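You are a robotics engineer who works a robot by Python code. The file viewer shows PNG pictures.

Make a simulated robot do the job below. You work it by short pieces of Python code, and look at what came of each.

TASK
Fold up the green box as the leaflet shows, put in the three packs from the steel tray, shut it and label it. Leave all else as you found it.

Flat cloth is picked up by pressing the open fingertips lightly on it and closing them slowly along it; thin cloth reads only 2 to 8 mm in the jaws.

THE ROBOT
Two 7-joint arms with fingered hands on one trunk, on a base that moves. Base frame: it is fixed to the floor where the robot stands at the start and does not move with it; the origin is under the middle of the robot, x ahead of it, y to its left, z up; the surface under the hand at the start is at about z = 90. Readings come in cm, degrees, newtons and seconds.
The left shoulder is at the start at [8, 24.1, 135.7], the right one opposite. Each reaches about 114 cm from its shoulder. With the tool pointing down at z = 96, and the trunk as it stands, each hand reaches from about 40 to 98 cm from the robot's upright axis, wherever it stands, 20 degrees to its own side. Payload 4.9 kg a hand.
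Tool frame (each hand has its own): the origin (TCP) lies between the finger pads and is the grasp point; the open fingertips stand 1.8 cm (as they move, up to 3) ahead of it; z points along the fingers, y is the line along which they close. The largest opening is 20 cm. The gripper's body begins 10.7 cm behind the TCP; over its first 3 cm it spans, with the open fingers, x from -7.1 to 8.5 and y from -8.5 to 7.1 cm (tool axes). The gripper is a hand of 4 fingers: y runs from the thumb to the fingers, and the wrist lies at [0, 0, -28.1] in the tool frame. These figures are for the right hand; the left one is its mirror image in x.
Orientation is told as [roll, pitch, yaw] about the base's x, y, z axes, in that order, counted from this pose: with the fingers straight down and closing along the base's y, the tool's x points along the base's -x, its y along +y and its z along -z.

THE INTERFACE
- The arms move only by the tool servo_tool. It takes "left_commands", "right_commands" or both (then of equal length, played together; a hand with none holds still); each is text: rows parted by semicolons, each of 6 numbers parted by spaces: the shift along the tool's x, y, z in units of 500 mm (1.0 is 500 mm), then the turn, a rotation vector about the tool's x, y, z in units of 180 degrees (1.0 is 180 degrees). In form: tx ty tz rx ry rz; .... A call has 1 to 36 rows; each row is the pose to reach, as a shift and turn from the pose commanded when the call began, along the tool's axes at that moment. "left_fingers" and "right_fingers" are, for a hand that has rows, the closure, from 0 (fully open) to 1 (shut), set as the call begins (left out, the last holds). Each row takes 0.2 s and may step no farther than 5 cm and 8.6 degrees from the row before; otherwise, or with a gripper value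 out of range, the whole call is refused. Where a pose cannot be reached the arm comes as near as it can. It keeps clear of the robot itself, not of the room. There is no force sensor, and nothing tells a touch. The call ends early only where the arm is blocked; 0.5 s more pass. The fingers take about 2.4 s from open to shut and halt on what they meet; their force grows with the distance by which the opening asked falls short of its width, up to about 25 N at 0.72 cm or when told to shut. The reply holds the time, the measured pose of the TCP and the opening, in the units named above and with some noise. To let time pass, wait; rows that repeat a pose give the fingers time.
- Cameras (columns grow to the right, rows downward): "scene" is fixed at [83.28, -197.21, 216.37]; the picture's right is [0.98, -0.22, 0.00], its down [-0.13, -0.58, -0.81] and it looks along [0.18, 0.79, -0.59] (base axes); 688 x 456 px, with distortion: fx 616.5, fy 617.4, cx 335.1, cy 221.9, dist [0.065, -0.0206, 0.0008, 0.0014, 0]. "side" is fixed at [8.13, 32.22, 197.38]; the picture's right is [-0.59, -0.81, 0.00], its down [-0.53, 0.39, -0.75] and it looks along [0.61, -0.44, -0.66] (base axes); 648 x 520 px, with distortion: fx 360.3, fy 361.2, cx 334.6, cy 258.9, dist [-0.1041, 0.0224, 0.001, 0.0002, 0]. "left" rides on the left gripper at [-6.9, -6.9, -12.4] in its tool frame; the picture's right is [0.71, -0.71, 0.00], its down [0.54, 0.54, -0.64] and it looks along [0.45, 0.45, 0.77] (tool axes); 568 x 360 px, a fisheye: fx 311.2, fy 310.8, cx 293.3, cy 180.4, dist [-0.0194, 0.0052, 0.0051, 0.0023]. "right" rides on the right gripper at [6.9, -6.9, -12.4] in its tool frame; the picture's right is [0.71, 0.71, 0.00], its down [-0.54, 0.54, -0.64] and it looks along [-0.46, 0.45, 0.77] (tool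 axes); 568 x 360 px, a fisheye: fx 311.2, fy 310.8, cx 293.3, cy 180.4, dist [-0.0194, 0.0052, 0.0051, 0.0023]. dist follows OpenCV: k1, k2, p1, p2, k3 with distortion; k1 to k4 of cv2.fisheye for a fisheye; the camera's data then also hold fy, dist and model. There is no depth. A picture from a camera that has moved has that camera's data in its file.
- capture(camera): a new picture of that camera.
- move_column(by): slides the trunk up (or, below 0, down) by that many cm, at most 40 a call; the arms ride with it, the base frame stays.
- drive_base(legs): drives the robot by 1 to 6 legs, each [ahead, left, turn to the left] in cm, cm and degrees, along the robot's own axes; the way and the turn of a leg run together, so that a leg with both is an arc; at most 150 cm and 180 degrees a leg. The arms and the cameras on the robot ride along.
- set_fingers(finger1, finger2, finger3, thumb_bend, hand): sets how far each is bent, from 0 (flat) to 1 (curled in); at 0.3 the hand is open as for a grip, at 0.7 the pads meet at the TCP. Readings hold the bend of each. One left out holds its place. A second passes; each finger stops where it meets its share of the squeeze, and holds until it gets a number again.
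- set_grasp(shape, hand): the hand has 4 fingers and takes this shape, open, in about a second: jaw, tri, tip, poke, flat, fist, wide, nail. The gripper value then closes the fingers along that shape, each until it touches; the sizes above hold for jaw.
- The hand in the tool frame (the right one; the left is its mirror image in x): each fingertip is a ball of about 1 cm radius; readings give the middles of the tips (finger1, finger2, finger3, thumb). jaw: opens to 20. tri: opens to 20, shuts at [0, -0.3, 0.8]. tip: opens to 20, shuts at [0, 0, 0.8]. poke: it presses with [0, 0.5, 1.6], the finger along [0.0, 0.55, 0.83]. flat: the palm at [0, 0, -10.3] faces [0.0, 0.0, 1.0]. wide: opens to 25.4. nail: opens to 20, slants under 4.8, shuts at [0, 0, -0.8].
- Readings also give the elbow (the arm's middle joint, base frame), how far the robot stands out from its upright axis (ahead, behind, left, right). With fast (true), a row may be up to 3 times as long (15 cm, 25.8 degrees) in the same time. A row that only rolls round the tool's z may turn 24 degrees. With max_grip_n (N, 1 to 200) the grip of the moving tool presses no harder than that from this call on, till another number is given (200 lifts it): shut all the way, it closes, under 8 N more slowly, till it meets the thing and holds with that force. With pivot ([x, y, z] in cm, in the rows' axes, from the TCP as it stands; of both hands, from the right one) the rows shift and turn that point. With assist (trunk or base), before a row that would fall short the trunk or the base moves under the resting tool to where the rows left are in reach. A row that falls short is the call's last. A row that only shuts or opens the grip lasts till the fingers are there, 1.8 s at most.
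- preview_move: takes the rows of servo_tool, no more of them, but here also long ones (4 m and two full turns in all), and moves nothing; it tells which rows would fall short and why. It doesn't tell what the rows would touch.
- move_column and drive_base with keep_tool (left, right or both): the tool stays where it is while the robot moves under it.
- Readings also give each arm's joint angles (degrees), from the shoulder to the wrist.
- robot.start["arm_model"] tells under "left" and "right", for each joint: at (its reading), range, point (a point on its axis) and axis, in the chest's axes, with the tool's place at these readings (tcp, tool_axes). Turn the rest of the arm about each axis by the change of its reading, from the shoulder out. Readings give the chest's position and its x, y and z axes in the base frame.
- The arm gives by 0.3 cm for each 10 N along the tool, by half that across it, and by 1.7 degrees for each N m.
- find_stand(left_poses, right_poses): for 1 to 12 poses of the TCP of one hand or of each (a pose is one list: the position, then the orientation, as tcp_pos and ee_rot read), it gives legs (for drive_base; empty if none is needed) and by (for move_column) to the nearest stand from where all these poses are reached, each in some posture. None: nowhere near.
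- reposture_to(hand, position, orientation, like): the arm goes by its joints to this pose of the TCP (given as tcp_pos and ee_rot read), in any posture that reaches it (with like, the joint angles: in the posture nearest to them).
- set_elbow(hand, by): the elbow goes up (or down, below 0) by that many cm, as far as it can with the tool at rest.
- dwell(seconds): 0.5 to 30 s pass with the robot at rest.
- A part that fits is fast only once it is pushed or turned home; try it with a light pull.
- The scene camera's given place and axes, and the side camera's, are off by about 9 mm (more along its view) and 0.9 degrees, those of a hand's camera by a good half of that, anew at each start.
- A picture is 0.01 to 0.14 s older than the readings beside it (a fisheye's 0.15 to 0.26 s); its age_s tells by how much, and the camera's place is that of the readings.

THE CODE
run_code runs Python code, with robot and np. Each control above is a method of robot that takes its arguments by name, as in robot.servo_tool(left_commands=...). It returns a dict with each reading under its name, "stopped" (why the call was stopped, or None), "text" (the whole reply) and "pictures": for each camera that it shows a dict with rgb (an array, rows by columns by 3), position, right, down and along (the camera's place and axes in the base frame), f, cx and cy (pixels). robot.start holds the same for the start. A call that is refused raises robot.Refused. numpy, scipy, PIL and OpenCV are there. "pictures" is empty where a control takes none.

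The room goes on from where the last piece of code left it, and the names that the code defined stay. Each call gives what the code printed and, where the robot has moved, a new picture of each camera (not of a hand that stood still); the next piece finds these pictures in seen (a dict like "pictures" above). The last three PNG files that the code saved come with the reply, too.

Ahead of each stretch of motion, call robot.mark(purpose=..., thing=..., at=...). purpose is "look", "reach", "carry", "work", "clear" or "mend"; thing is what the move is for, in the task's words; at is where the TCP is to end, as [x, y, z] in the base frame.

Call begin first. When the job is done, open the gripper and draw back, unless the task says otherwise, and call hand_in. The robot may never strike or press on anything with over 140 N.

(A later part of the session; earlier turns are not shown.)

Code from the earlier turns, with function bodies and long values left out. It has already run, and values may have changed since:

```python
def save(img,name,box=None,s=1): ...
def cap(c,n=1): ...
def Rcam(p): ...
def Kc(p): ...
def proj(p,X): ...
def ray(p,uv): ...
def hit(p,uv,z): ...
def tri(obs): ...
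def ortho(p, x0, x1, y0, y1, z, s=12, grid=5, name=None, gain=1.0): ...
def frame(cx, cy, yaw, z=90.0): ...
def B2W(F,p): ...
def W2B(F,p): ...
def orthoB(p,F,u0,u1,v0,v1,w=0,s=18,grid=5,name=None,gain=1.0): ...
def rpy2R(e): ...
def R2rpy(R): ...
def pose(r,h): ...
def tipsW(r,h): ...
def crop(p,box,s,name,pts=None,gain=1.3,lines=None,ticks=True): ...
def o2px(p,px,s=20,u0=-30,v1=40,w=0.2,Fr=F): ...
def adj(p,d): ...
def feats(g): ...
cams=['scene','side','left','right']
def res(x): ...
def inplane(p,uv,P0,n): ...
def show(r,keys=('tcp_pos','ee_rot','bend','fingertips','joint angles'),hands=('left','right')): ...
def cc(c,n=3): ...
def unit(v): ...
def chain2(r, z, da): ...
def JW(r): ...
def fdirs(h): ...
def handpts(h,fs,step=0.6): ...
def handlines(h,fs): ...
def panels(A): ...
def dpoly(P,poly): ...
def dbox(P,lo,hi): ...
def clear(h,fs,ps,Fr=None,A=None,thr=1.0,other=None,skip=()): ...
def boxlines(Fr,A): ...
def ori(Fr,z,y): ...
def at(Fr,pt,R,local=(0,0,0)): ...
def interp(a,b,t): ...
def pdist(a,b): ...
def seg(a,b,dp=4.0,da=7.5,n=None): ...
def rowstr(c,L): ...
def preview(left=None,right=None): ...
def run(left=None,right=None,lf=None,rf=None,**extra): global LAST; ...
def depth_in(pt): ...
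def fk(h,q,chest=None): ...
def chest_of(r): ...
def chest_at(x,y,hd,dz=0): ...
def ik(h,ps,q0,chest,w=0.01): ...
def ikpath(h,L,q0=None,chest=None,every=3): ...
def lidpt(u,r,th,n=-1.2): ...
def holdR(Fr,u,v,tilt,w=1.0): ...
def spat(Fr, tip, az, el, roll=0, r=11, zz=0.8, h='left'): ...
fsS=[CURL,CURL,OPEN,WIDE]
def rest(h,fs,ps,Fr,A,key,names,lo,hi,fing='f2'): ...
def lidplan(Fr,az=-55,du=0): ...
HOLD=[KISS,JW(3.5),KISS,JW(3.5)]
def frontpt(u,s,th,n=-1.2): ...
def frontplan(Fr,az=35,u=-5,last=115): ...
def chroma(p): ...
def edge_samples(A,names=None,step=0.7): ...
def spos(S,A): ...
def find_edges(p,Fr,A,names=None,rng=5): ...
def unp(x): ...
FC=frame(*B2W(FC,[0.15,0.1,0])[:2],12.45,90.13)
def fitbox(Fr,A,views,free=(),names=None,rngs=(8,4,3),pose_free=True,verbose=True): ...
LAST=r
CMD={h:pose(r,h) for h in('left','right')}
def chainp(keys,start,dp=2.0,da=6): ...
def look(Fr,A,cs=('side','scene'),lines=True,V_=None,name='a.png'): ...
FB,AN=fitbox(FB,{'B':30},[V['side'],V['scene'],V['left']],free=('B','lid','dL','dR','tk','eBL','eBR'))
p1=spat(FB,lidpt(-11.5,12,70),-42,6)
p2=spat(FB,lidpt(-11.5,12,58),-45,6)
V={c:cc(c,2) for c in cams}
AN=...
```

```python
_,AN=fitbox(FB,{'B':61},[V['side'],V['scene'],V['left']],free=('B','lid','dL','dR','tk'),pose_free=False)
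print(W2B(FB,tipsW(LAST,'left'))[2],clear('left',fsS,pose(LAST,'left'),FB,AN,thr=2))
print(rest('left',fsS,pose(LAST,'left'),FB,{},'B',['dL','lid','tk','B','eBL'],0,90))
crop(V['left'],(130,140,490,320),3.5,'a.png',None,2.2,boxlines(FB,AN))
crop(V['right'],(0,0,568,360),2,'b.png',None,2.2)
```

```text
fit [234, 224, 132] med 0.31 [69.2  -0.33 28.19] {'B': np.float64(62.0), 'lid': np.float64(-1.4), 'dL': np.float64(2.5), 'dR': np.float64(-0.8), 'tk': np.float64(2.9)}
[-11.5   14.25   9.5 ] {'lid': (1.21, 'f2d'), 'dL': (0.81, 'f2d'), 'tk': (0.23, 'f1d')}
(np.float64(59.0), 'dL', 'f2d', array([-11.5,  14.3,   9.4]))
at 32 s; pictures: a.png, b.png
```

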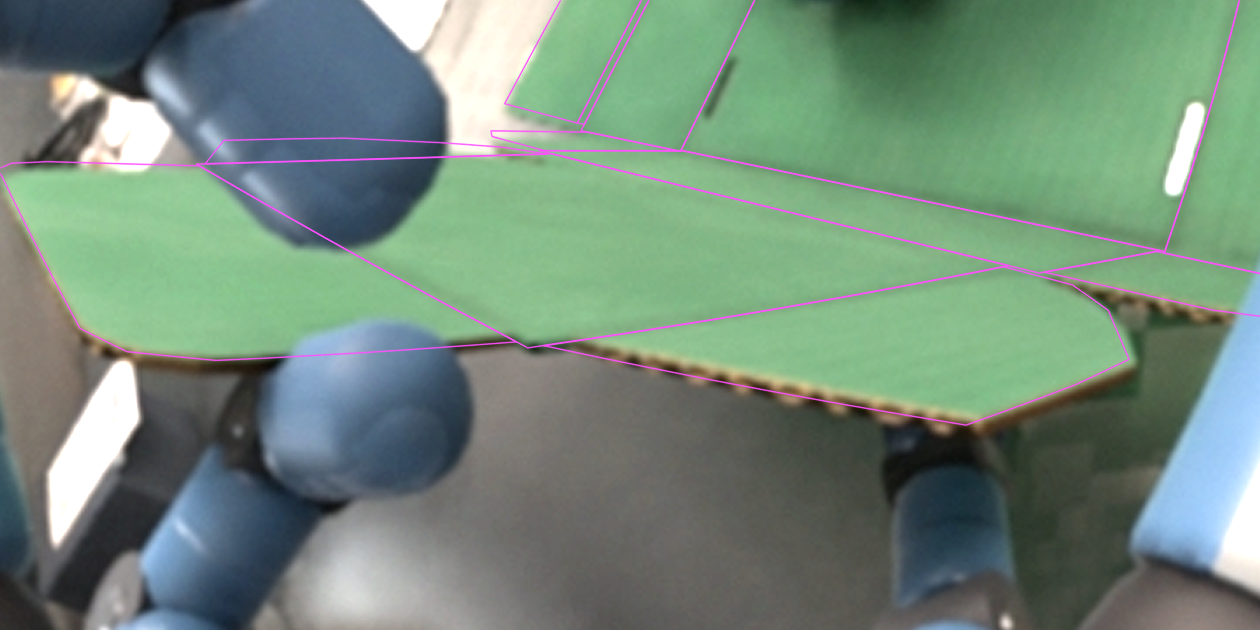

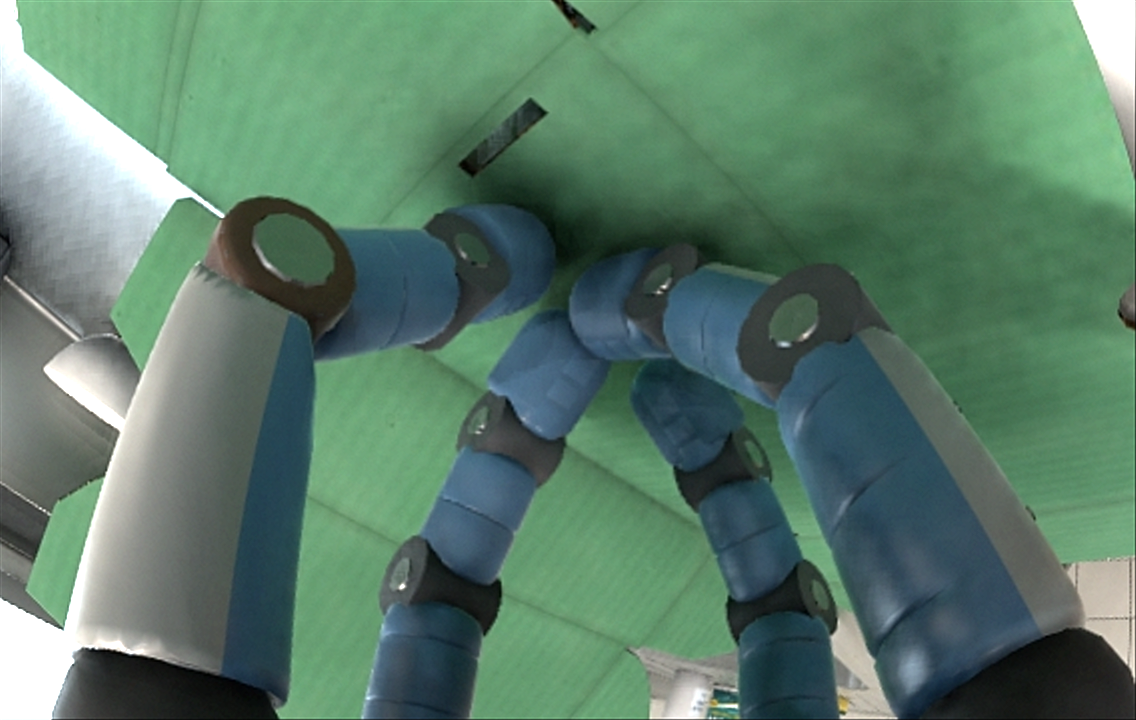

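```python
hS=holdR(FB,24.7,-1.5,25,w=0.75)
Rr_=[holdR(FB,6.5,-2.3,25,w=2.2),holdR(FB,9,-2.2,25,w=3),holdR(FB,23,-1.6,25,w=3),holdR(FB,24.7,-1.5,25,w=2.0),hS]
keys=[]
for th,u,r_,el,a in[(66,-11.5,12,6,-45),(78,-10.5,12,5,-45),(90,-8,11.5,6,-45),(102,-6.5,11,9,-42),(114,-6,10.5,13,-38),(126,-6,10,17,-34),(138,-6,10,20,-30)]:
    keys.append(spat(FB,lidpt(u,r_,th,-1.35),a,el))
    print(th,clear('left',fsS,keys[-1],FB,{'B':th},thr=1.5,other=('right',HOLD,hS)),clear('right',HOLD,hS,FB,{'B':th},thr=1.5))
RL=chainp(Rr_[:1],CMD['right'],1.2)+chainp(Rr_[1:4],Rr_[0],3.6)+seg(Rr_[3],hS,n=2)
LL=chainp(keys,CMD['left'],3.2,6)
print(preview(left=LL,right=RL))
robot.mark(purpose='reach',thing='green box: hold it by the right wall',at=[float(v) for v in hS[0]])
r=run(right=RL); print(W2B(FB,tipsW(r,'right')))
robot.mark(purpose='work',thing='green box: back wall and lid',at=[float(v) for v in keys[-1][0]])
r=run(left=LL)
V={c:cc(c,2) for c in cams}
FB,AN=fitbox(FB,{'B':138},[V['side'],V['scene']],free=('B','lid','dL','dR','tk'))
look(FB,AN)
```

```text
66 {'lid': (0.84, 'f2d'), 'dL': (0.25, 'f2d'), 'tk': (0.68, 'f1d')} {'counter': (-0.1, 'f1d'), 'sR': (1.04, 'f1d'), 'iR': (-0.35, 'f1d')}
78 {'lid': (0.31, 'f2d'), 'dL': (0.25, 'f2d')} {'counter': (-0.1, 'f1d'), 'sR': (1.04, 'f1d'), 'iR': (-0.35, 'f1d')}
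90 {'lid': (0.25, 'f2d'), 'dL': (1.34, 'f2d')} {'counter': (-0.1, 'f1d'), 'sR': (1.04, 'f1d'), 'iR': (-0.35, 'f1d')}
102 {'lid': (0.25, 'f2d')} {'counter': (-0.1, 'f1d'), 'sR': (1.04, 'f1d'), 'iR': (-0.35, 'f1d')}
114 {'lid': (0.25, 'f2d')} {'counter': (-0.1, 'f1d'), 'sR': (1.04, 'f1d'), 'iR': (-0.35, 'f1d')}
126 {'lid': (0.25, 'f2d')} {'counter': (-0.1, 'f1d'), 'sR': (1.04, 'f1d'), 'iR': (-0.35, 'f1d')}
138 {'lid': (0.25, 'f2d'), 'tk': (1.09, 'f3d')} {'counter': (-0.1, 'f1d'), 'dR': (1.2, 'f1p'), 'sR': (1.04, 'f1d'), 'iR': (-0.35, 'f1d')}
every row is in reach
left fingertips at the last pose, as now bent (base frame): [[66.8, 4.5, 113.1], [70.2, 5.6, 110.0], [66.8, 5.0, 98.2], [52.0, 3.9, 109.1]]
right fingertips at the last pose, as now bent (base frame): [[78.8, -23.1, 91.0], [78.0, -20.3, 91.2], [79.9, -22.5, 91.6], [80.7, -25.2, 91.2]]
right err [-0.12 -0.09  0.35] 0.4 pos [ 79.13 -23.06  92.13] j [64.8, 71.3, -101.7, 115.4, 57.1, -64.9, -62.7]
[[24.74 -2.44  1.09]
 [21.47 -1.58  1.24]
 [24.74 -1.25  1.65]
 [27.91 -1.61  1.11]]
left err [-0.23 -0.34  0.4 ] 0.8 pos [ 66.55   1.88 109.01] j [60.4, 33.6, -72.5, 118.6, 93.9, -77.6, 42.3]
fit [82, 145] med 0.95 [69.5   0.54 26.9 ] {'B': np.float64(105.3), 'lid': np.float64(51.0), 'dL': np.float64(11.9), 'dR': np.float64(-24.8), 'tk': np.float64(-49.3)}
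at 37 s; pictures: scene, right, left, side, a.png
```

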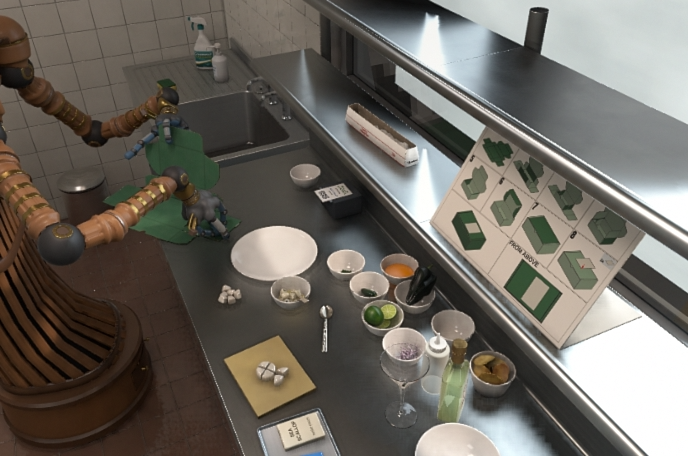

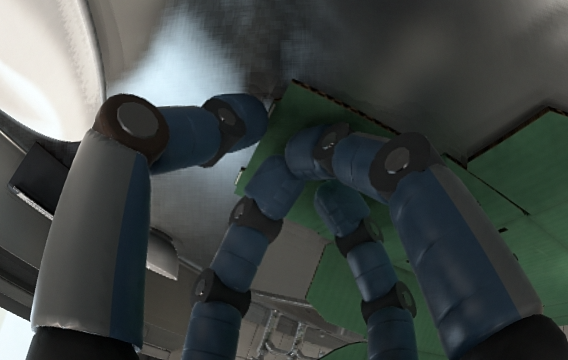

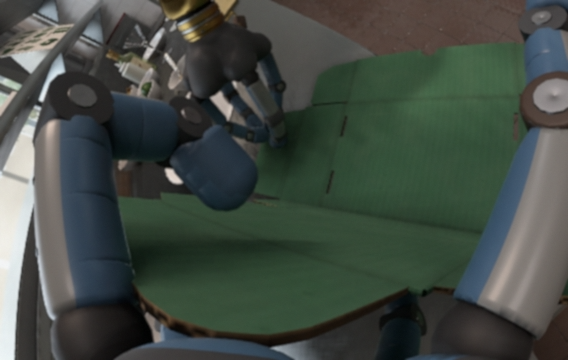

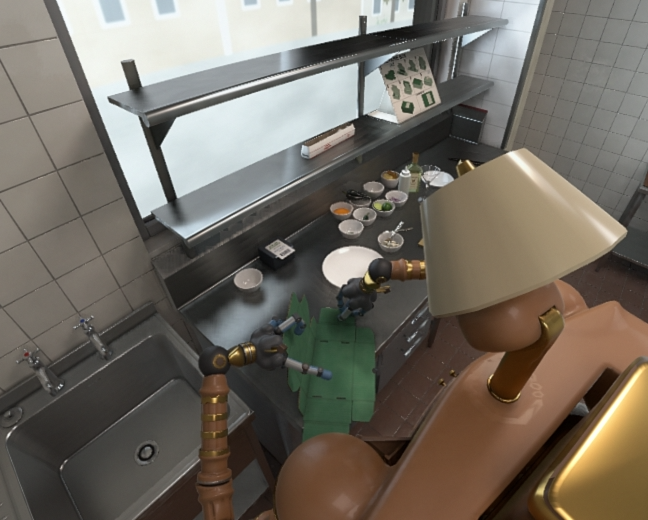

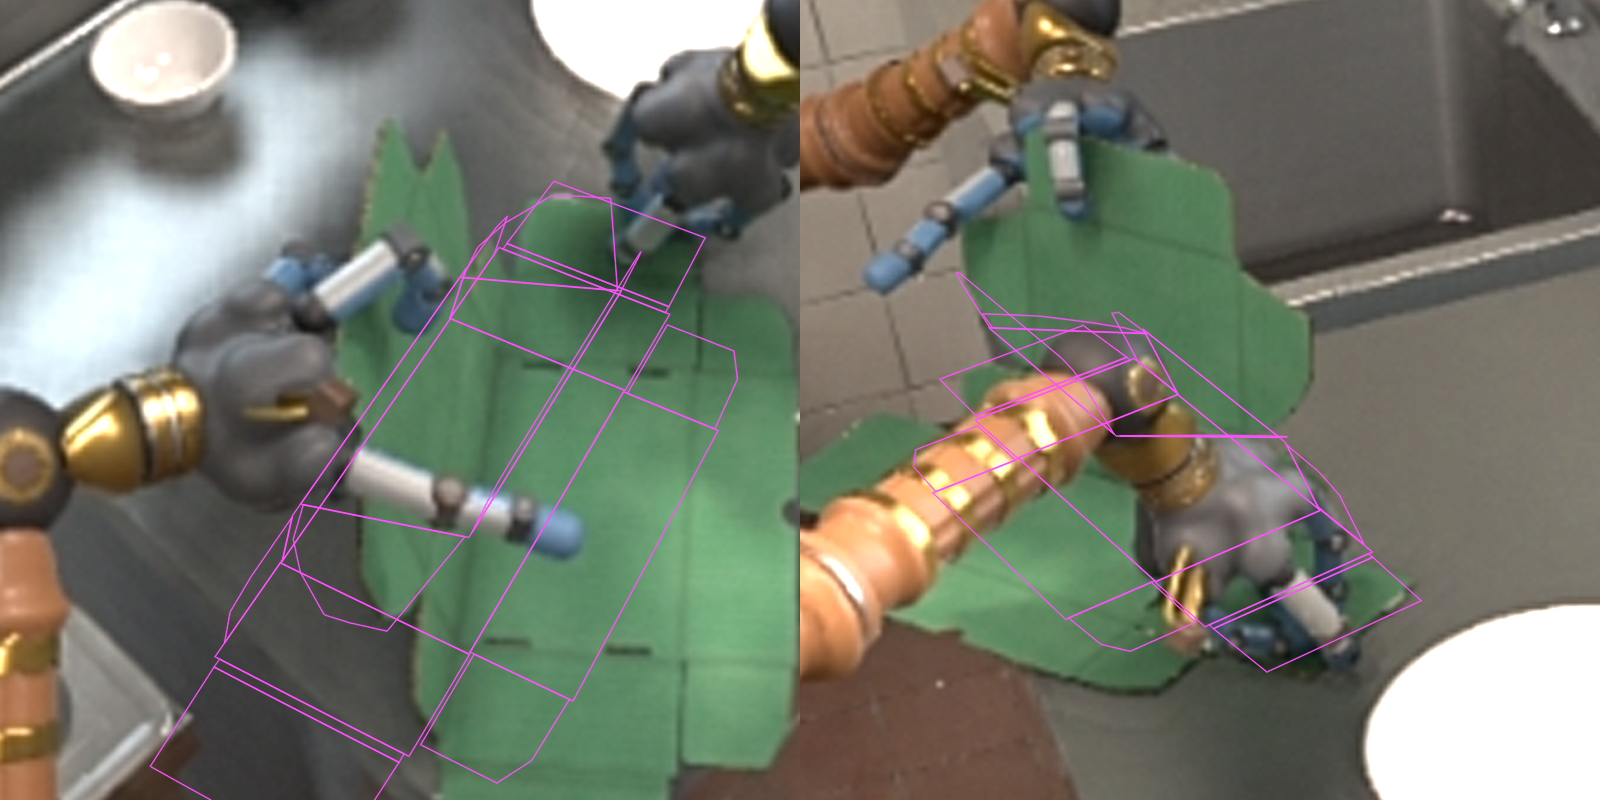

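```python
Fold=frame(69.2,-0.33,28.19,90.3)
V={c:cc(c,3) for c in cams}
ps,pc=V['side'],V['scene']
ortho(ps,35,100,-35,30,90.35,s=14,name='a.png',gain=1.7)
ortho(pc,35,100,-35,30,90.35,s=14,name='b.png',gain=1.7)
crop(V['left'],(0,0,568,360),2.2,'c.png',None,1.6)
print(tipsW(LAST,'left'),tipsW(LAST,'right'),LAST['left_fingertips'],LAST['right_fingertips'])
```

```text
[[ 66.58   4.17 113.58]
 [ 70.02   5.41 110.42]
 [ 66.75   4.88  98.63]
 [ 51.91   3.72 109.44]] [[ 78.9  -23.35  91.47]
 [ 78.07 -20.12  91.53]
 [ 79.94 -22.8   92.04]
 [ 81.12 -25.76  91.5 ]] [[-3.47, 0.0, -3.76], [-0.02, 3.38, -3.88], [10.77, 0.05, 0.86], [0.02, -14.68, -1.53]] [[0.72, -0.02, 0.48], [-0.02, 3.22, 0.78], [-0.59, -0.02, 0.47], [-0.04, -3.19, 0.79]]
at 37 s; pictures: a.png, b.png, c.png
```

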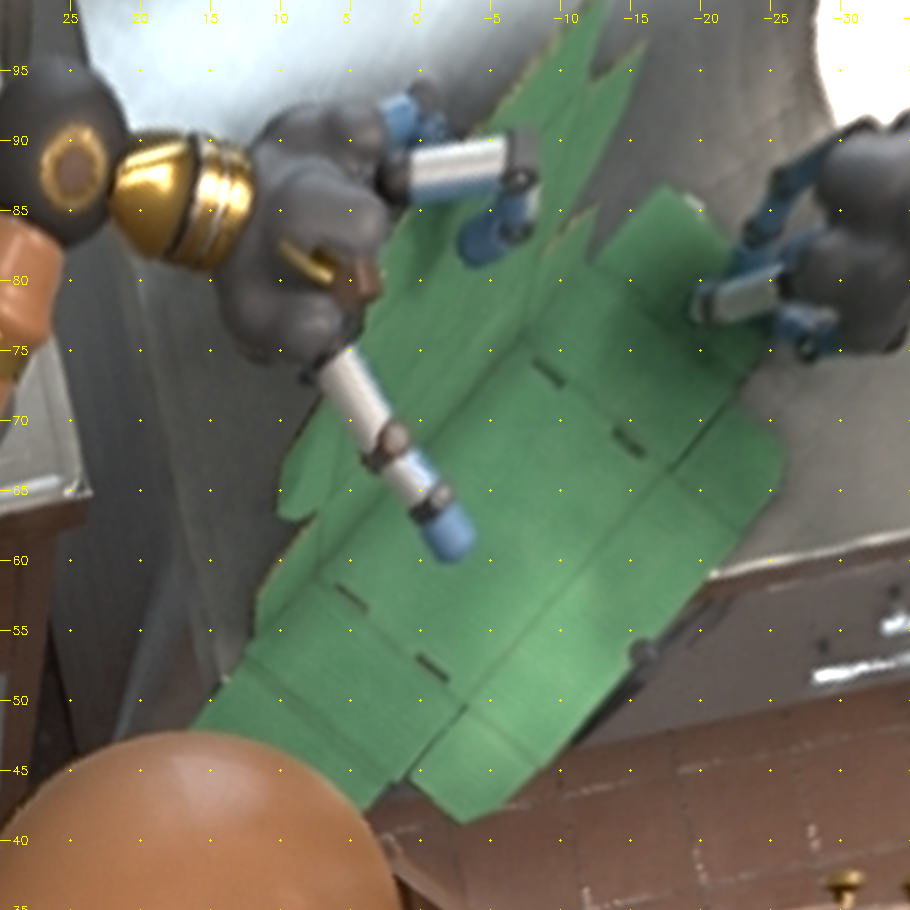

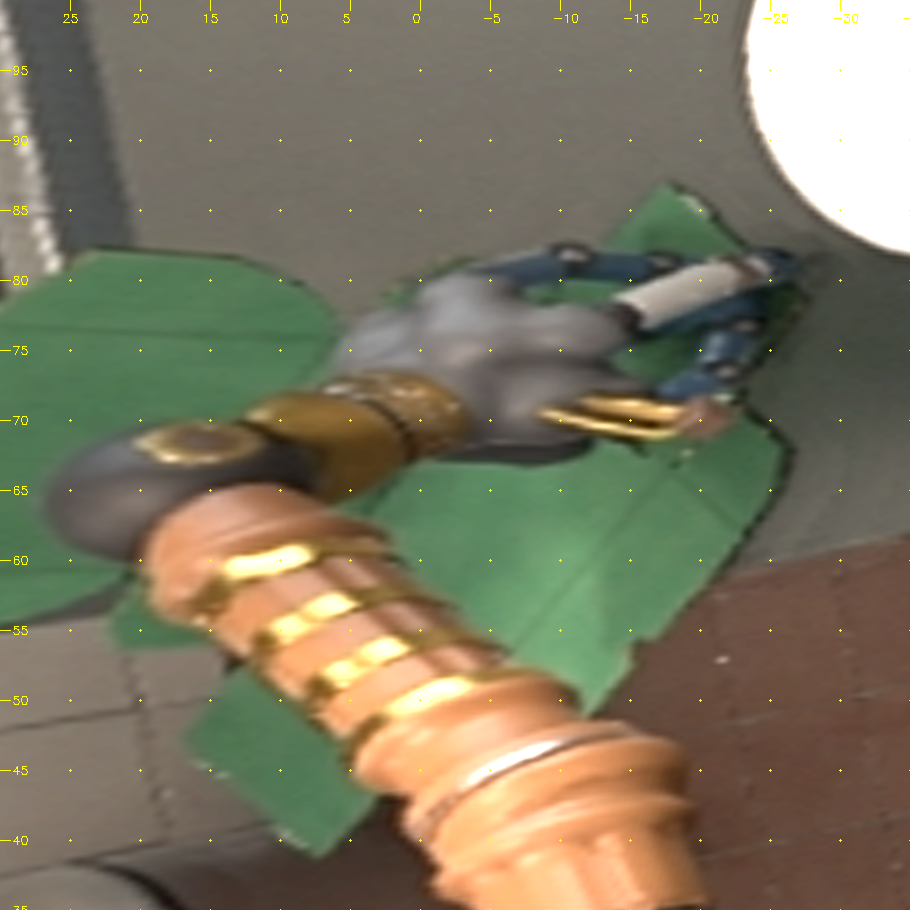

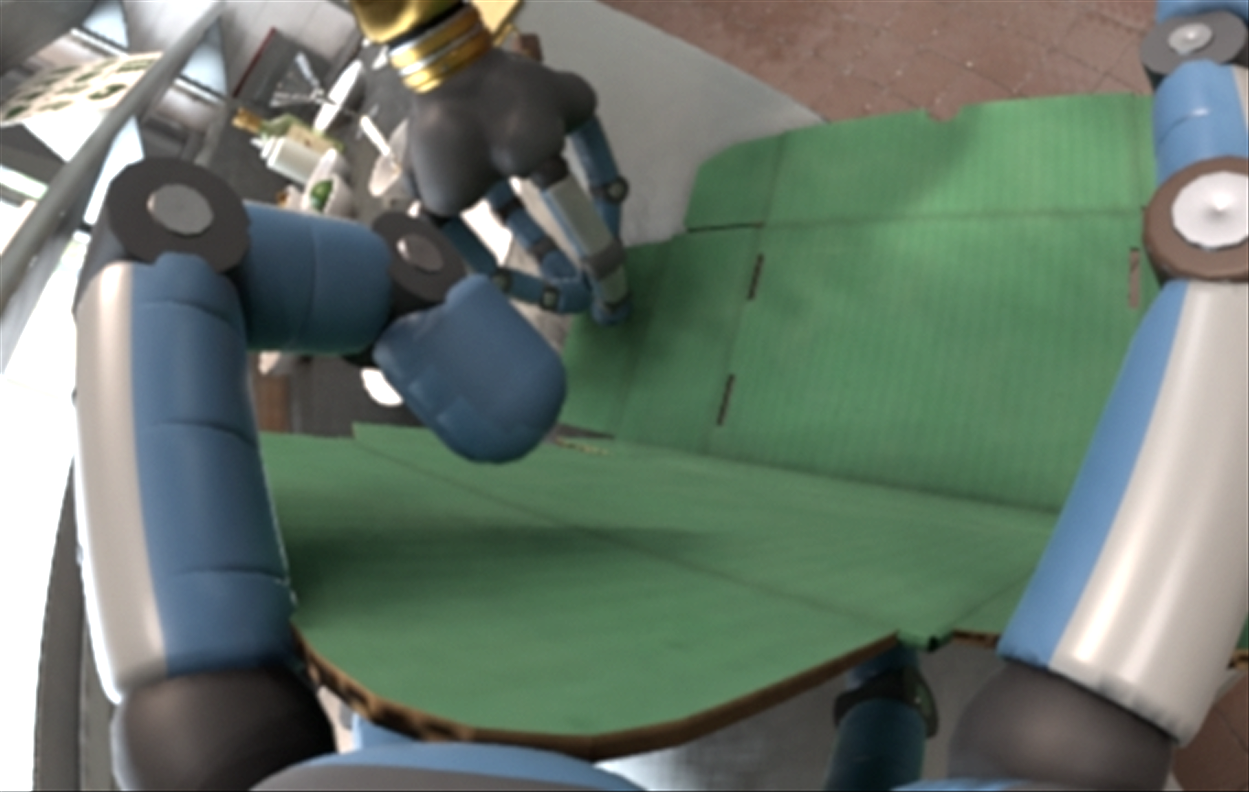

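```python
FB=frame(62.6,-5.35,49,90.3)
flat=['base','F','eFL','eFR','oL','iL','oR','iR','sL','sR']
FB,_=fitbox(FB,{},[V['side'],V['scene'],V['left']],names=flat)
for b0 in(80,88,96):
    _,AN=fitbox(FB,{'B':b0},[V['side'],V['scene'],V['left']],free=('B','lid','dL','dR','tk'),pose_free=False,names=['B','lid','dL','dR','tk','eBL','eBR'],rngs=(10,6,3))
look(FB,AN)
crop(V['left'],(0,0,568,360),2.2,'c.png',None,1.6,boxlines(FB,AN))
print(W2B(FB,tipsW(LAST,'left')),W2B(FB,tipsW(LAST,'right')),W2B(FC,FB['o']))
print(clear('left',fsS,pose(LAST,'left'),FB,AN,thr=2))
```

```text
fit [101, 133, 65] med 0.68 [62.82 -4.72 49.63] {}
fit [98, 102, 16] med 0.67 [62.82 -4.72 49.63] {'B': np.float64(79.9), 'lid': np.float64(-0.1), 'dL': np.float64(0.1), 'dR': np.float64(-0.3), 'tk': np.float64(1.9)}
fit [98, 102, 15] med 0.68 [62.82 -4.72 49.63] {'B': np.float64(80.3), 'lid': np.float64(-0.0), 'dL': np.float64(-1.1), 'dR': np.float64(-1.0), 'tk': np.float64(-0.4)}
fit [85, 66, 7] med 0.73 [62.82 -4.72 49.63] {'B': np.float64(84.2), 'lid': np.float64(6.0), 'dL': np.float64(-17.7), 'dR': np.float64(-27.3), 'tk': np.float64(12.0)}
[[ -2.89   9.22  23.28]
 [ -1.08  12.38  20.12]
 [ -3.23   9.86   8.33]
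 [-13.78  -0.63  19.14]] [[24.32 -3.78  1.17]
 [21.59 -1.86  1.23]
 [24.75 -2.69  1.74]
 [27.57 -4.18  1.2 ]] [20.99  6.97  0.17]
{'B': (1.17, 'f2d'), 'lid': (0.99, 'f2d'), 'dL': (1.35, 'f3p'), 'tk': (0.29, 'f0m')}
at 37 s; pictures: a.png, c.png
```

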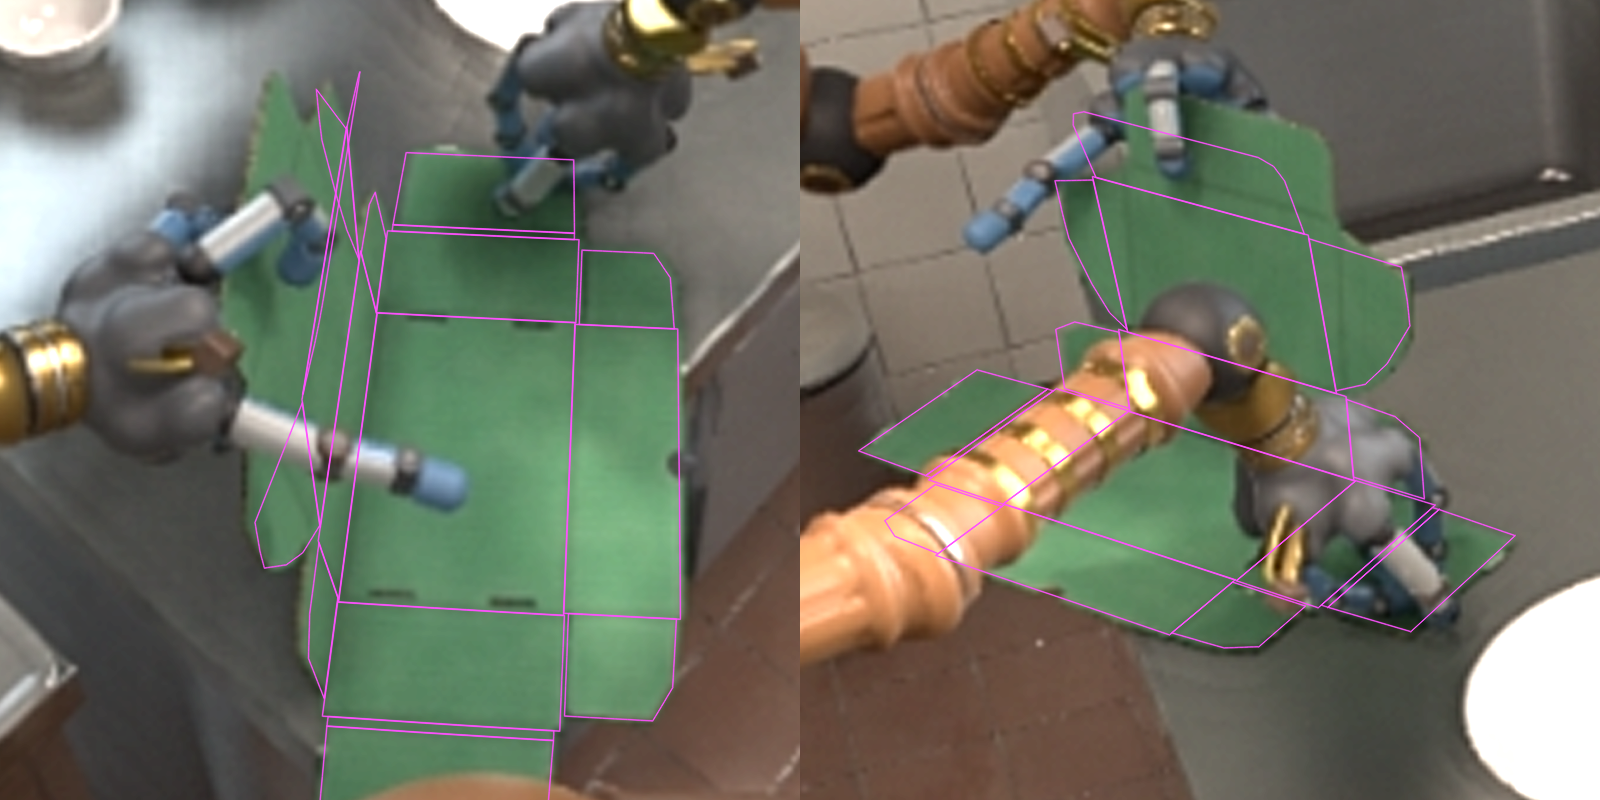

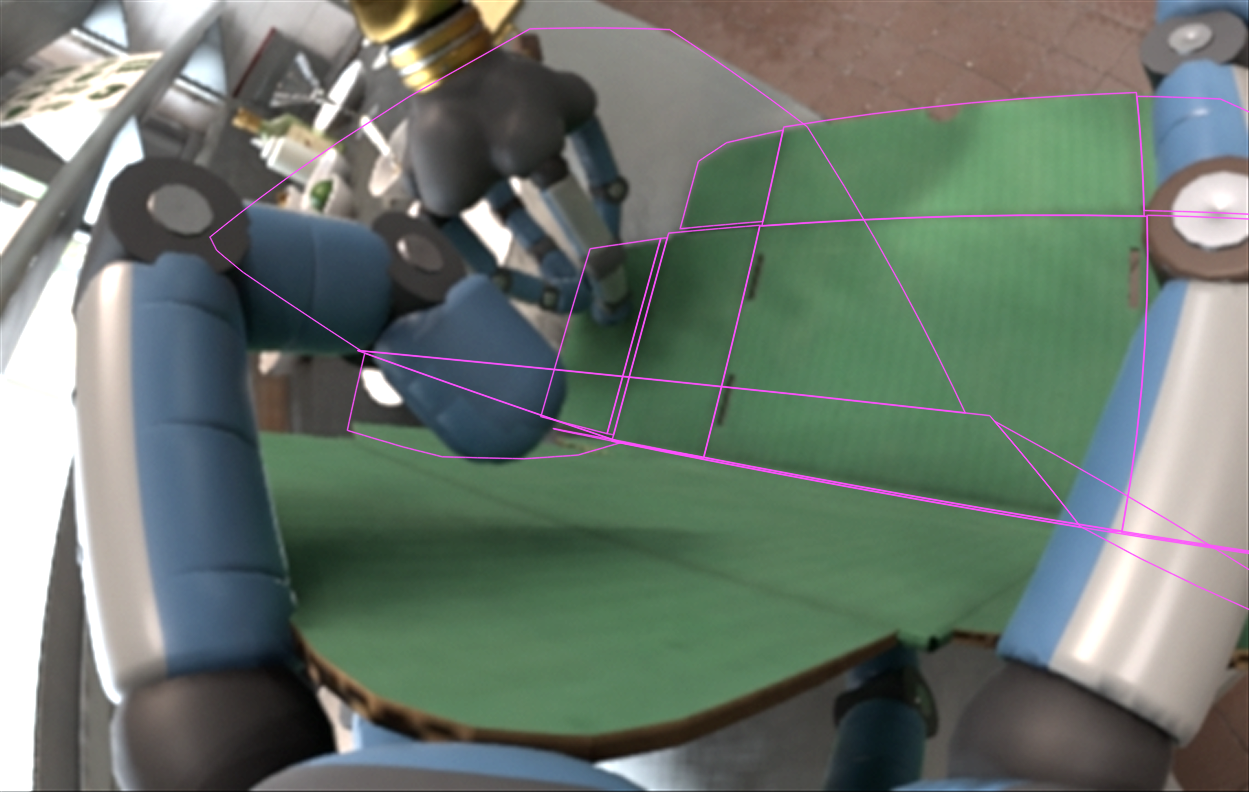

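```python
FB,_=fitbox(FB,{},[V['side'],V['scene']],names=['oR','iR','sR','eFR','F','base'])
print(W2B(FB,tipsW(LAST,'right')))
def holdS(Fr,u,v,tilt,w=1.0):
    t=np.radians(tilt); return at(Fr,[u,v,w],ori(Fr,[-np.sin(t),0,-np.cos(t)],[0,1,0]),[0,0,0.8])
KIS=(0.66,0.48,8); HOLDW=[KIS,JW(5.0),KIS,JW(5.0)]
hS=holdS(FB,22.8,0,15,w=0.5)
up1=(CMD['right'][0]+[0,0,2.2],CMD['right'][1]); hSa=holdS(FB,22.8,0,15,w=2.6)
for th in(80,100,120,140,155): print(clear('right',HOLDW,hS,FB,{'B':th},thr=2,other=('left',fsS,CMD['left'])))
RL=seg(up1,hSa,3,8)+seg(hSa,hS,n=3)
print(len(RL),preview(right=[up1]+RL))
```

```text
fit [71, 71] med 0.18 [62.91 -5.08 48.97] {}
[[24.06 -3.29  1.17]
 [21.31 -1.4   1.23]
 [24.48 -2.19  1.74]
 [27.31 -3.65  1.2 ]]
{'counter': (-0.35, 'f1d'), 'iR': (-0.6, 'f1d')}
{'counter': (-0.35, 'f1d'), 'iR': (-0.6, 'f1d')}
{'counter': (-0.35, 'f1d'), 'iR': (-0.6, 'f1d')}
{'counter': (-0.35, 'f1d'), 'iR': (-0.6, 'f1d')}
{'counter': (-0.35, 'f1d'), 'iR': (-0.6, 'f1d')}
13 every row is in reach
right fingertips at the last pose, as now bent (base frame): [[79.6, -19.6, 91.3], [82.2, -17.6, 90.8], [80.6, -20.5, 90.9], [77.9, -22.4, 90.8]]
at 37 s; pictures: scene, side
```

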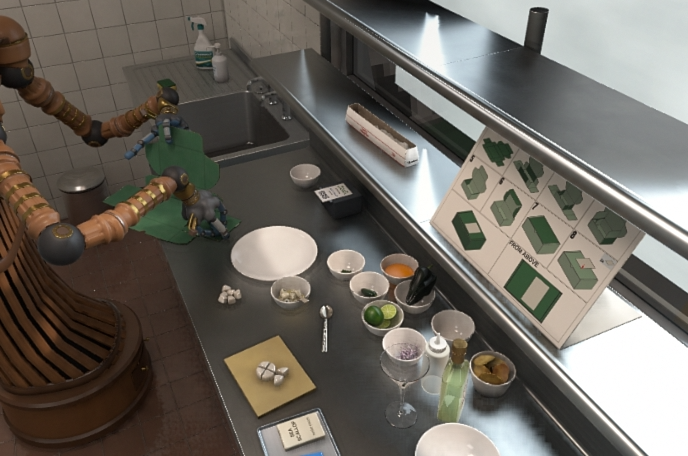

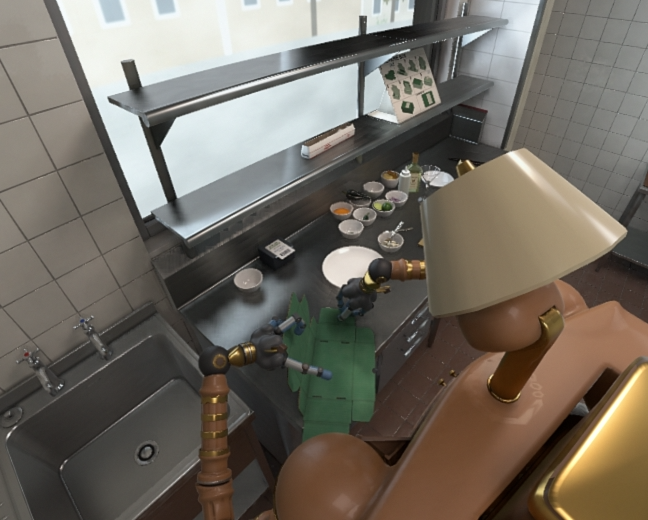

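```python
robot.mark(purpose='mend',thing='green box: firmer hold on the right wall',at=[float(v) for v in hS[0]])
r=run(right=seg(CMD['right'],up1,n=2)+seg(up1,hSa,3,8))
r=robot.set_fingers(finger2=0.545,thumb_bend=0.545,hand='right'); print(r['right_fingertips'])
V={c:cc(c,2) for c in cams}
FB,_=fitbox(FB,{},[V['side'],V['scene']],names=['oR','iR','sR','eFR','F','base'])
hS=holdS(FB,22.8,0,15,w=0.5)
r=run(right=seg(CMD['right'],hS,n=3)); print(W2B(FB,tipsW(r,'right')),r['right_fingertips'])
V={c:cc(c,2) for c in cams}
FB,_=fitbox(FB,{},[V['side'],V['scene']],names=['oR','iR','sR','eFR','F','base'])
_,AN=fitbox(FB,{'B':80},[V['side'],V['scene']],free=('B','lid','dL','dR','tk'),pose_free=False,names=['B','lid','dL','dR','tk','eBL','eBR'])
look(FB,AN); print(W2B(FB,tipsW(r,'left')))
```

```text
right err [-0.05  0.12  0.05] 0.3 pos [ 80.22 -20.06  93.72] j [44.2, 69.6, -85.9, 87.0, 84.1, -94.5, -6.1]
[[0.72, -0.02, 0.48], [0.01, 5.01, 0.81], [-0.59, -0.02, 0.47], [-0.07, -4.96, 0.8]]
fit [64, 81] med 0.19 [62.95 -5.13 48.92] {}
right err [-0.03  0.11  0.67] 0.4 pos [ 80.26 -20.14  92.24] j [44.1, 69.2, -87.1, 86.2, 83.6, -93.0, -6.9]
[[22.1   0.05  1.66]
 [22.72  5.07  1.15]
 [23.37  0.04  1.34]
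 [22.66 -4.93  1.18]] [[0.72, -0.02, 0.48], [0.01, 5.01, 0.81], [-0.59, -0.02, 0.47], [0.04, -4.99, 0.8]]
fit [63, 66] med 0.19 [62.88 -5.1  49.11] {}
fit [103, 91] med 0.27 [62.88 -5.1  49.11] {'B': np.float64(77.9), 'lid': np.float64(1.2), 'dL': np.float64(2.6), 'dR': np.float64(1.5), 'tk': np.float64(3.0)}
[[ -3.31   9.56  23.23]
 [ -1.54  12.74  20.06]
 [ -3.79  10.16   8.39]
 [-14.14  -0.38  19.16]]
at 42 s; pictures: scene, right, side, a.png
```

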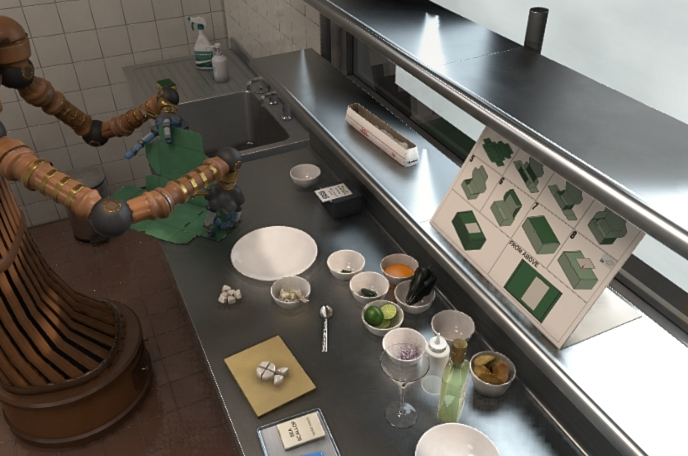

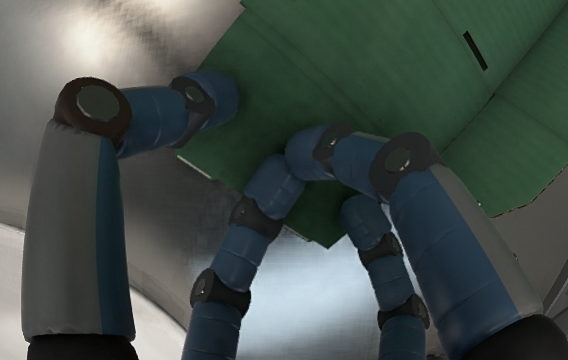

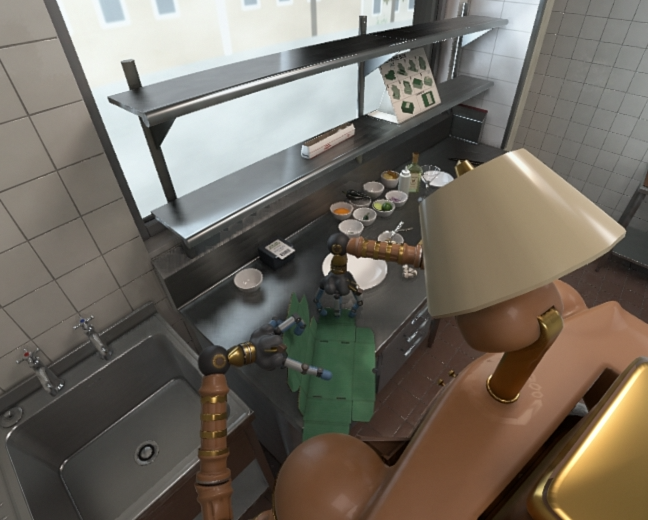

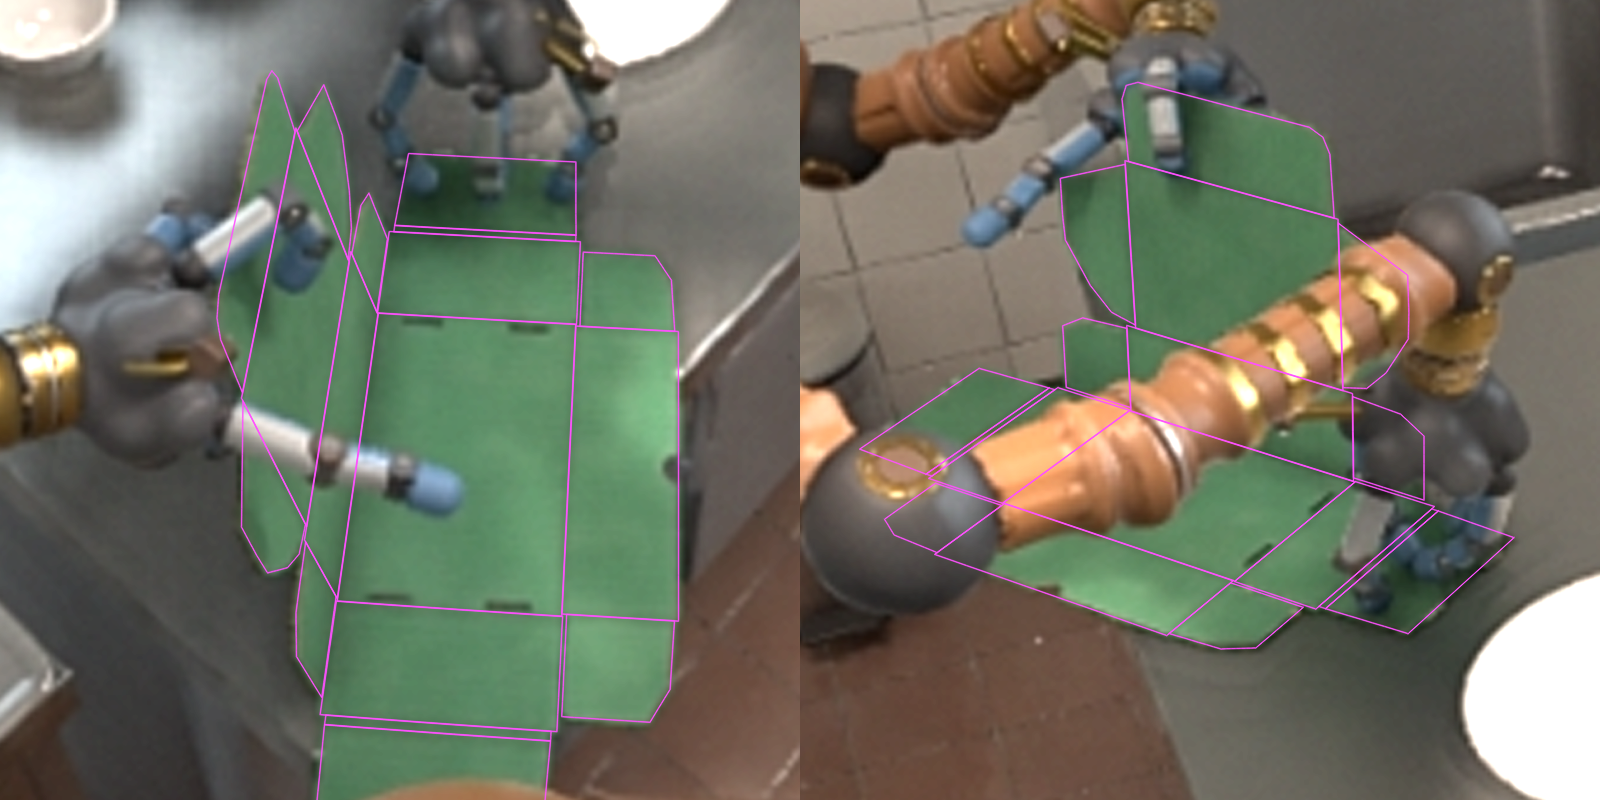

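```python
k0=(CMD['left'][0]+FB['R']@[0,0.9,6.3],CMD['left'][1])
print(clear('left',fsS,k0,FB,AN,thr=2))
keys=[]
for th,u,r_,el,a in[(88,-3.2,14,10,-51),(100,-2.5,13,10,-50),(112,-2,12.2,13,-47),(126,-1.5,11.6,16,-44),(141,-1.5,11.3,20,-40)]:
    keys.append(spat(FB,lidpt(u,r_,th,-1.35),a,el))
    print(th,clear('left',fsS,keys[-1],FB,{'B':th},thr=2.5,other=('right',HOLDW,hS)))
print(preview(left=seg(CMD['left'],k0,n=3)+chainp(keys,k0,2.5)))
robot.mark(purpose='mend',thing='green box: free the tuck flap from the fingers',at=[float(v) for v in k0[0]])
r=run(left=seg(CMD['left'],k0,n=4))
robot.mark(purpose='work',thing='green box: back wall and lid',at=[float(v) for v in keys[-1][0]])
r=run(left=chainp(keys[:3],k0,2.2))
V={c:cc(c,2) for c in cams}
FB2,_=fitbox(FB,{},[V['side'],V['scene']],names=['oR','iR','sR','eFR','F','base','oL','iL','eFL'])
look(FB,{'B':112})
```

```text
{'lid': (0.25, 'f2d'), 'tk': (0.54, 'f1d')}
88 {'lid': (0.25, 'f2d'), 'tk': (1.37, 'f0d')}
100 {'lid': (0.25, 'f2d')}
112 {'lid': (0.25, 'f2d'), 'tk': (1.9, 'f3m')}
126 {'lid': (0.25, 'f2d'), 'tk': (0.13, 'f3d')}
141 {'lid': (0.25, 'f2d'), 'tk': (1.34, 'f3d')}
every row is in reach
left fingertips at the last pose, as now bent (base frame): [[61.2, -5.5, 113.7], [64.4, -3.7, 110.4], [61.1, -5.0, 98.7], [46.9, -8.8, 109.6]]
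left err [-0.23 -0.11  0.2 ] 0.3 pos [ 67.14   2.79 115.11] j [56.5, 39.4, -66.9, 120.1, 98.4, -76.6, 48.0]
left err [-0.11 -0.21  0.07] 0.3 pos [ 63.79  -2.83 113.09] j [60.9, 27.2, -74.0, 126.0, 89.6, -71.9, 48.5]
fit [124, 107] med 0.24 [62.81 -5.08 49.06] {}
at 45 s; pictures: scene, left, side, a.png
```

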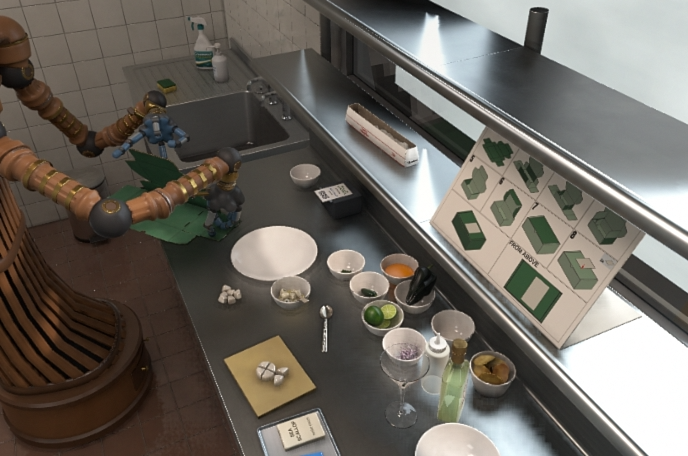

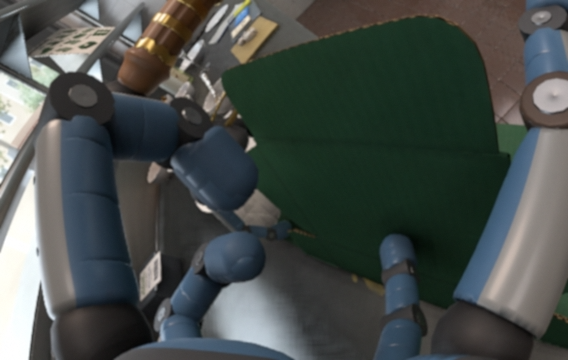

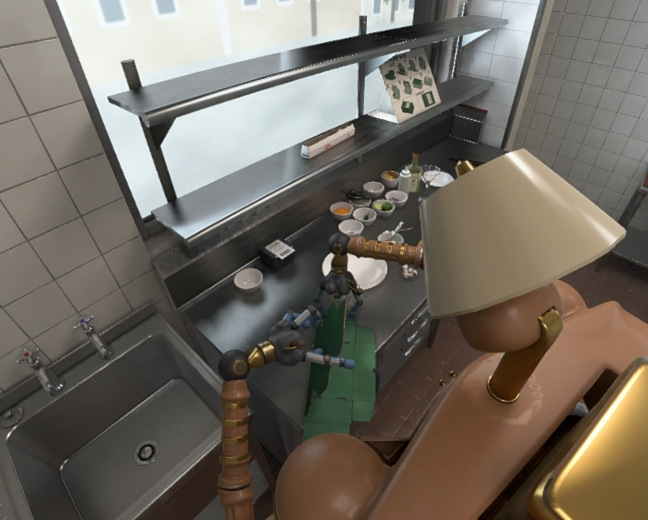

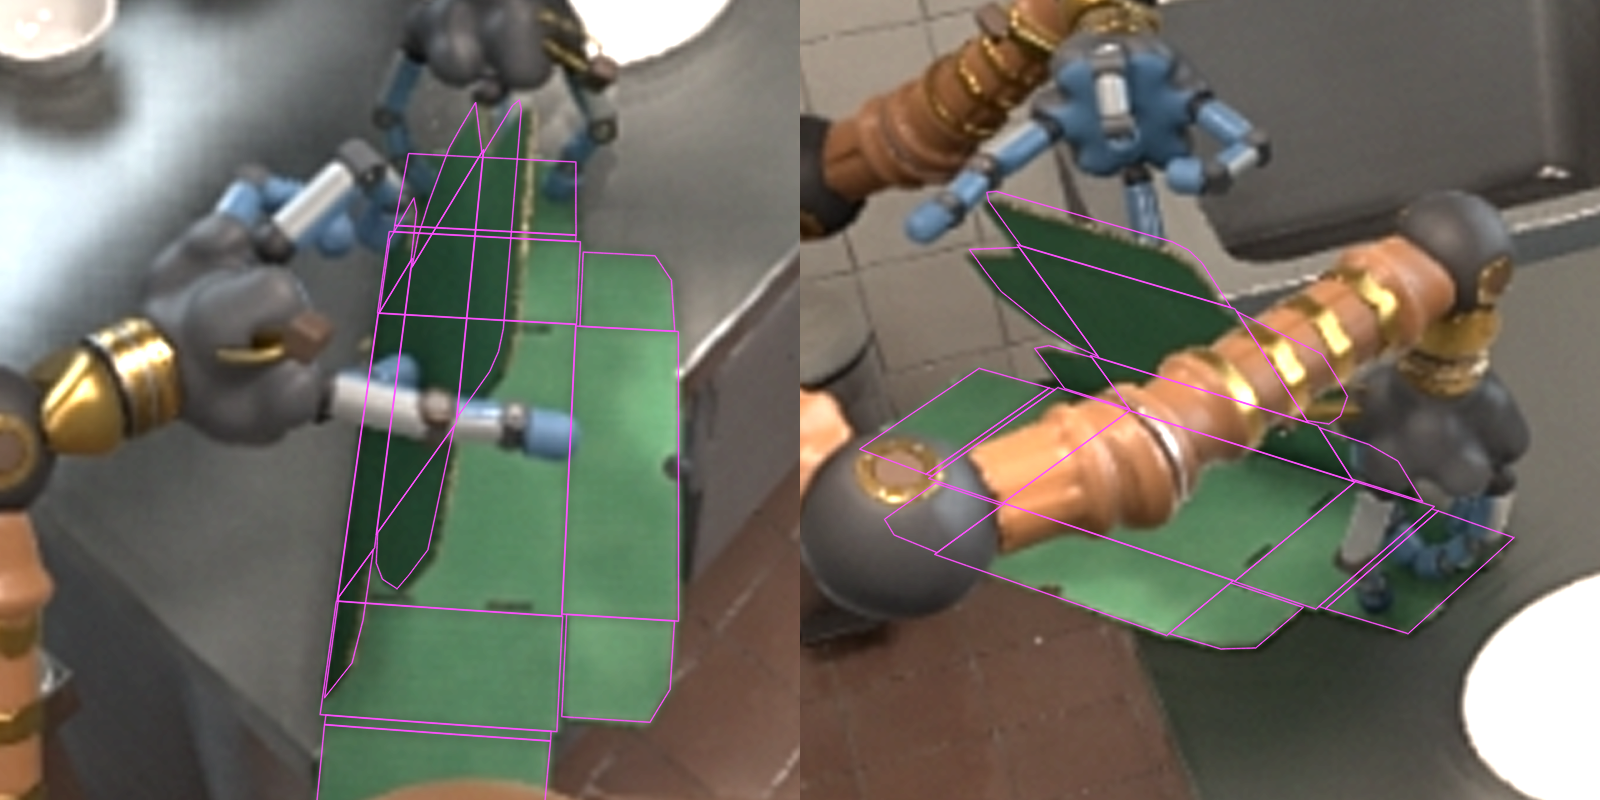

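```python
def lk(th,u,r_,el,a,roll=0): return spat(FB,lidpt(u,r_,th,-1.35),a,el,roll)
keys=[]
for a in[(122,-2.8,11.8,13,-50),(132,-3,11.5,14,-50),(142,-3,11.3,15,-48)]:
    keys.append(lk(*a)); print(a,clear('left',fsS,keys[-1],FB,{'B':a[0]},thr=2.5,other=('right',HOLDW,hS)))
back=[keys[1],keys[0],lk(108,-4,12,10,-48),lk(95,-6.5,12,5,-45),lk(84,-9,12.5,0,-42),lk(73,-11.5,13,-3,-40)]
for p,th in zip(back[2:],(108,95,84,73)): print(th,clear('left',fsS,p,FB,{'B':th},thr=2.5),clear('left',fsS,p,FB,{'B':max(th,90)},thr=1.5))
r=run(left=chainp(keys,CMD['left'],1.8))
V={c:cc(c,2) for c in cams}
_,A1=fitbox(FB,{'B':143},[V['side'],V['scene']],free=('B','lid'),pose_free=False,names=['B','lid','dL','dR','tk','eBL','eBR'])
look(FB,A1,name='b.png')
robot.mark(purpose='clear',thing='green box: back wall and lid',at=[float(v) for v in back[-1][0]])
r=run(left=chainp(back,CMD['left'],3.0))
V={c:cc(c,2) for c in cams}
for b0 in(74,82,90,98): _,AN=fitbox(FB,{'B':b0},[V['side'],V['scene']],free=('B','lid'),pose_free=False,names=['lid','tk','dL','dR'])
look(FB,{'B':85},name='a.png')
```

```text
(122, -2.8, 11.8, 13, -50) {'lid': (0.25, 'f2d')}
(132, -3, 11.5, 14, -50) {'lid': (0.25, 'f2d')}
(142, -3, 11.3, 15, -48) {'lid': (0.25, 'f2d')}
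108 {'lid': (0.25, 'f2d')} {'lid': (0.25, 'f2d')}
95 {'lid': (0.25, 'f2d'), 'dL': (2.42, 'f2d')} {'lid': (0.25, 'f2d')}
84 {'lid': (0.25, 'f2d'), 'dL': (0.64, 'f2d')} {}
73 {'lid': (0.84, 'f2d'), 'dL': (0.25, 'f2d')} {}
left err [-0.09 -0.17  0.26] 0.3 pos [ 59.92  -6.11 109.41] j [66.5, 20.7, -83.0, 128.7, 82.2, -74.5, 47.4]
fit [87, 83] med 0.50 [62.88 -5.1  49.11] {'B': np.float64(136.1), 'lid': np.float64(10.1)}
left err [-0.09 -0.14 -0.06] 0.2 pos [ 61.86  12.86 113.22] j [93.0, 4.5, -73.6, 124.2, 102.0, -93.9, 35.5]
fit [80, 69] med 0.25 [62.88 -5.1  49.11] {'B': np.float64(74.6), 'lid': np.float64(-0.9)}
fit [80, 69] med 0.26 [62.88 -5.1  49.11] {'B': np.float64(74.6), 'lid': np.float64(-0.9)}
fit [36, 31] med 1.29 [62.88 -5.1  49.11] {'B': np.float64(70.6), 'lid': np.float64(17.2)}
fit [12, 31] med 0.83 [62.88 -5.1  49.11] {'B': np.float64(83.9), 'lid': np.float64(23.0)}
at 50 s; pictures: scene, left, side, b.png, a.png
```

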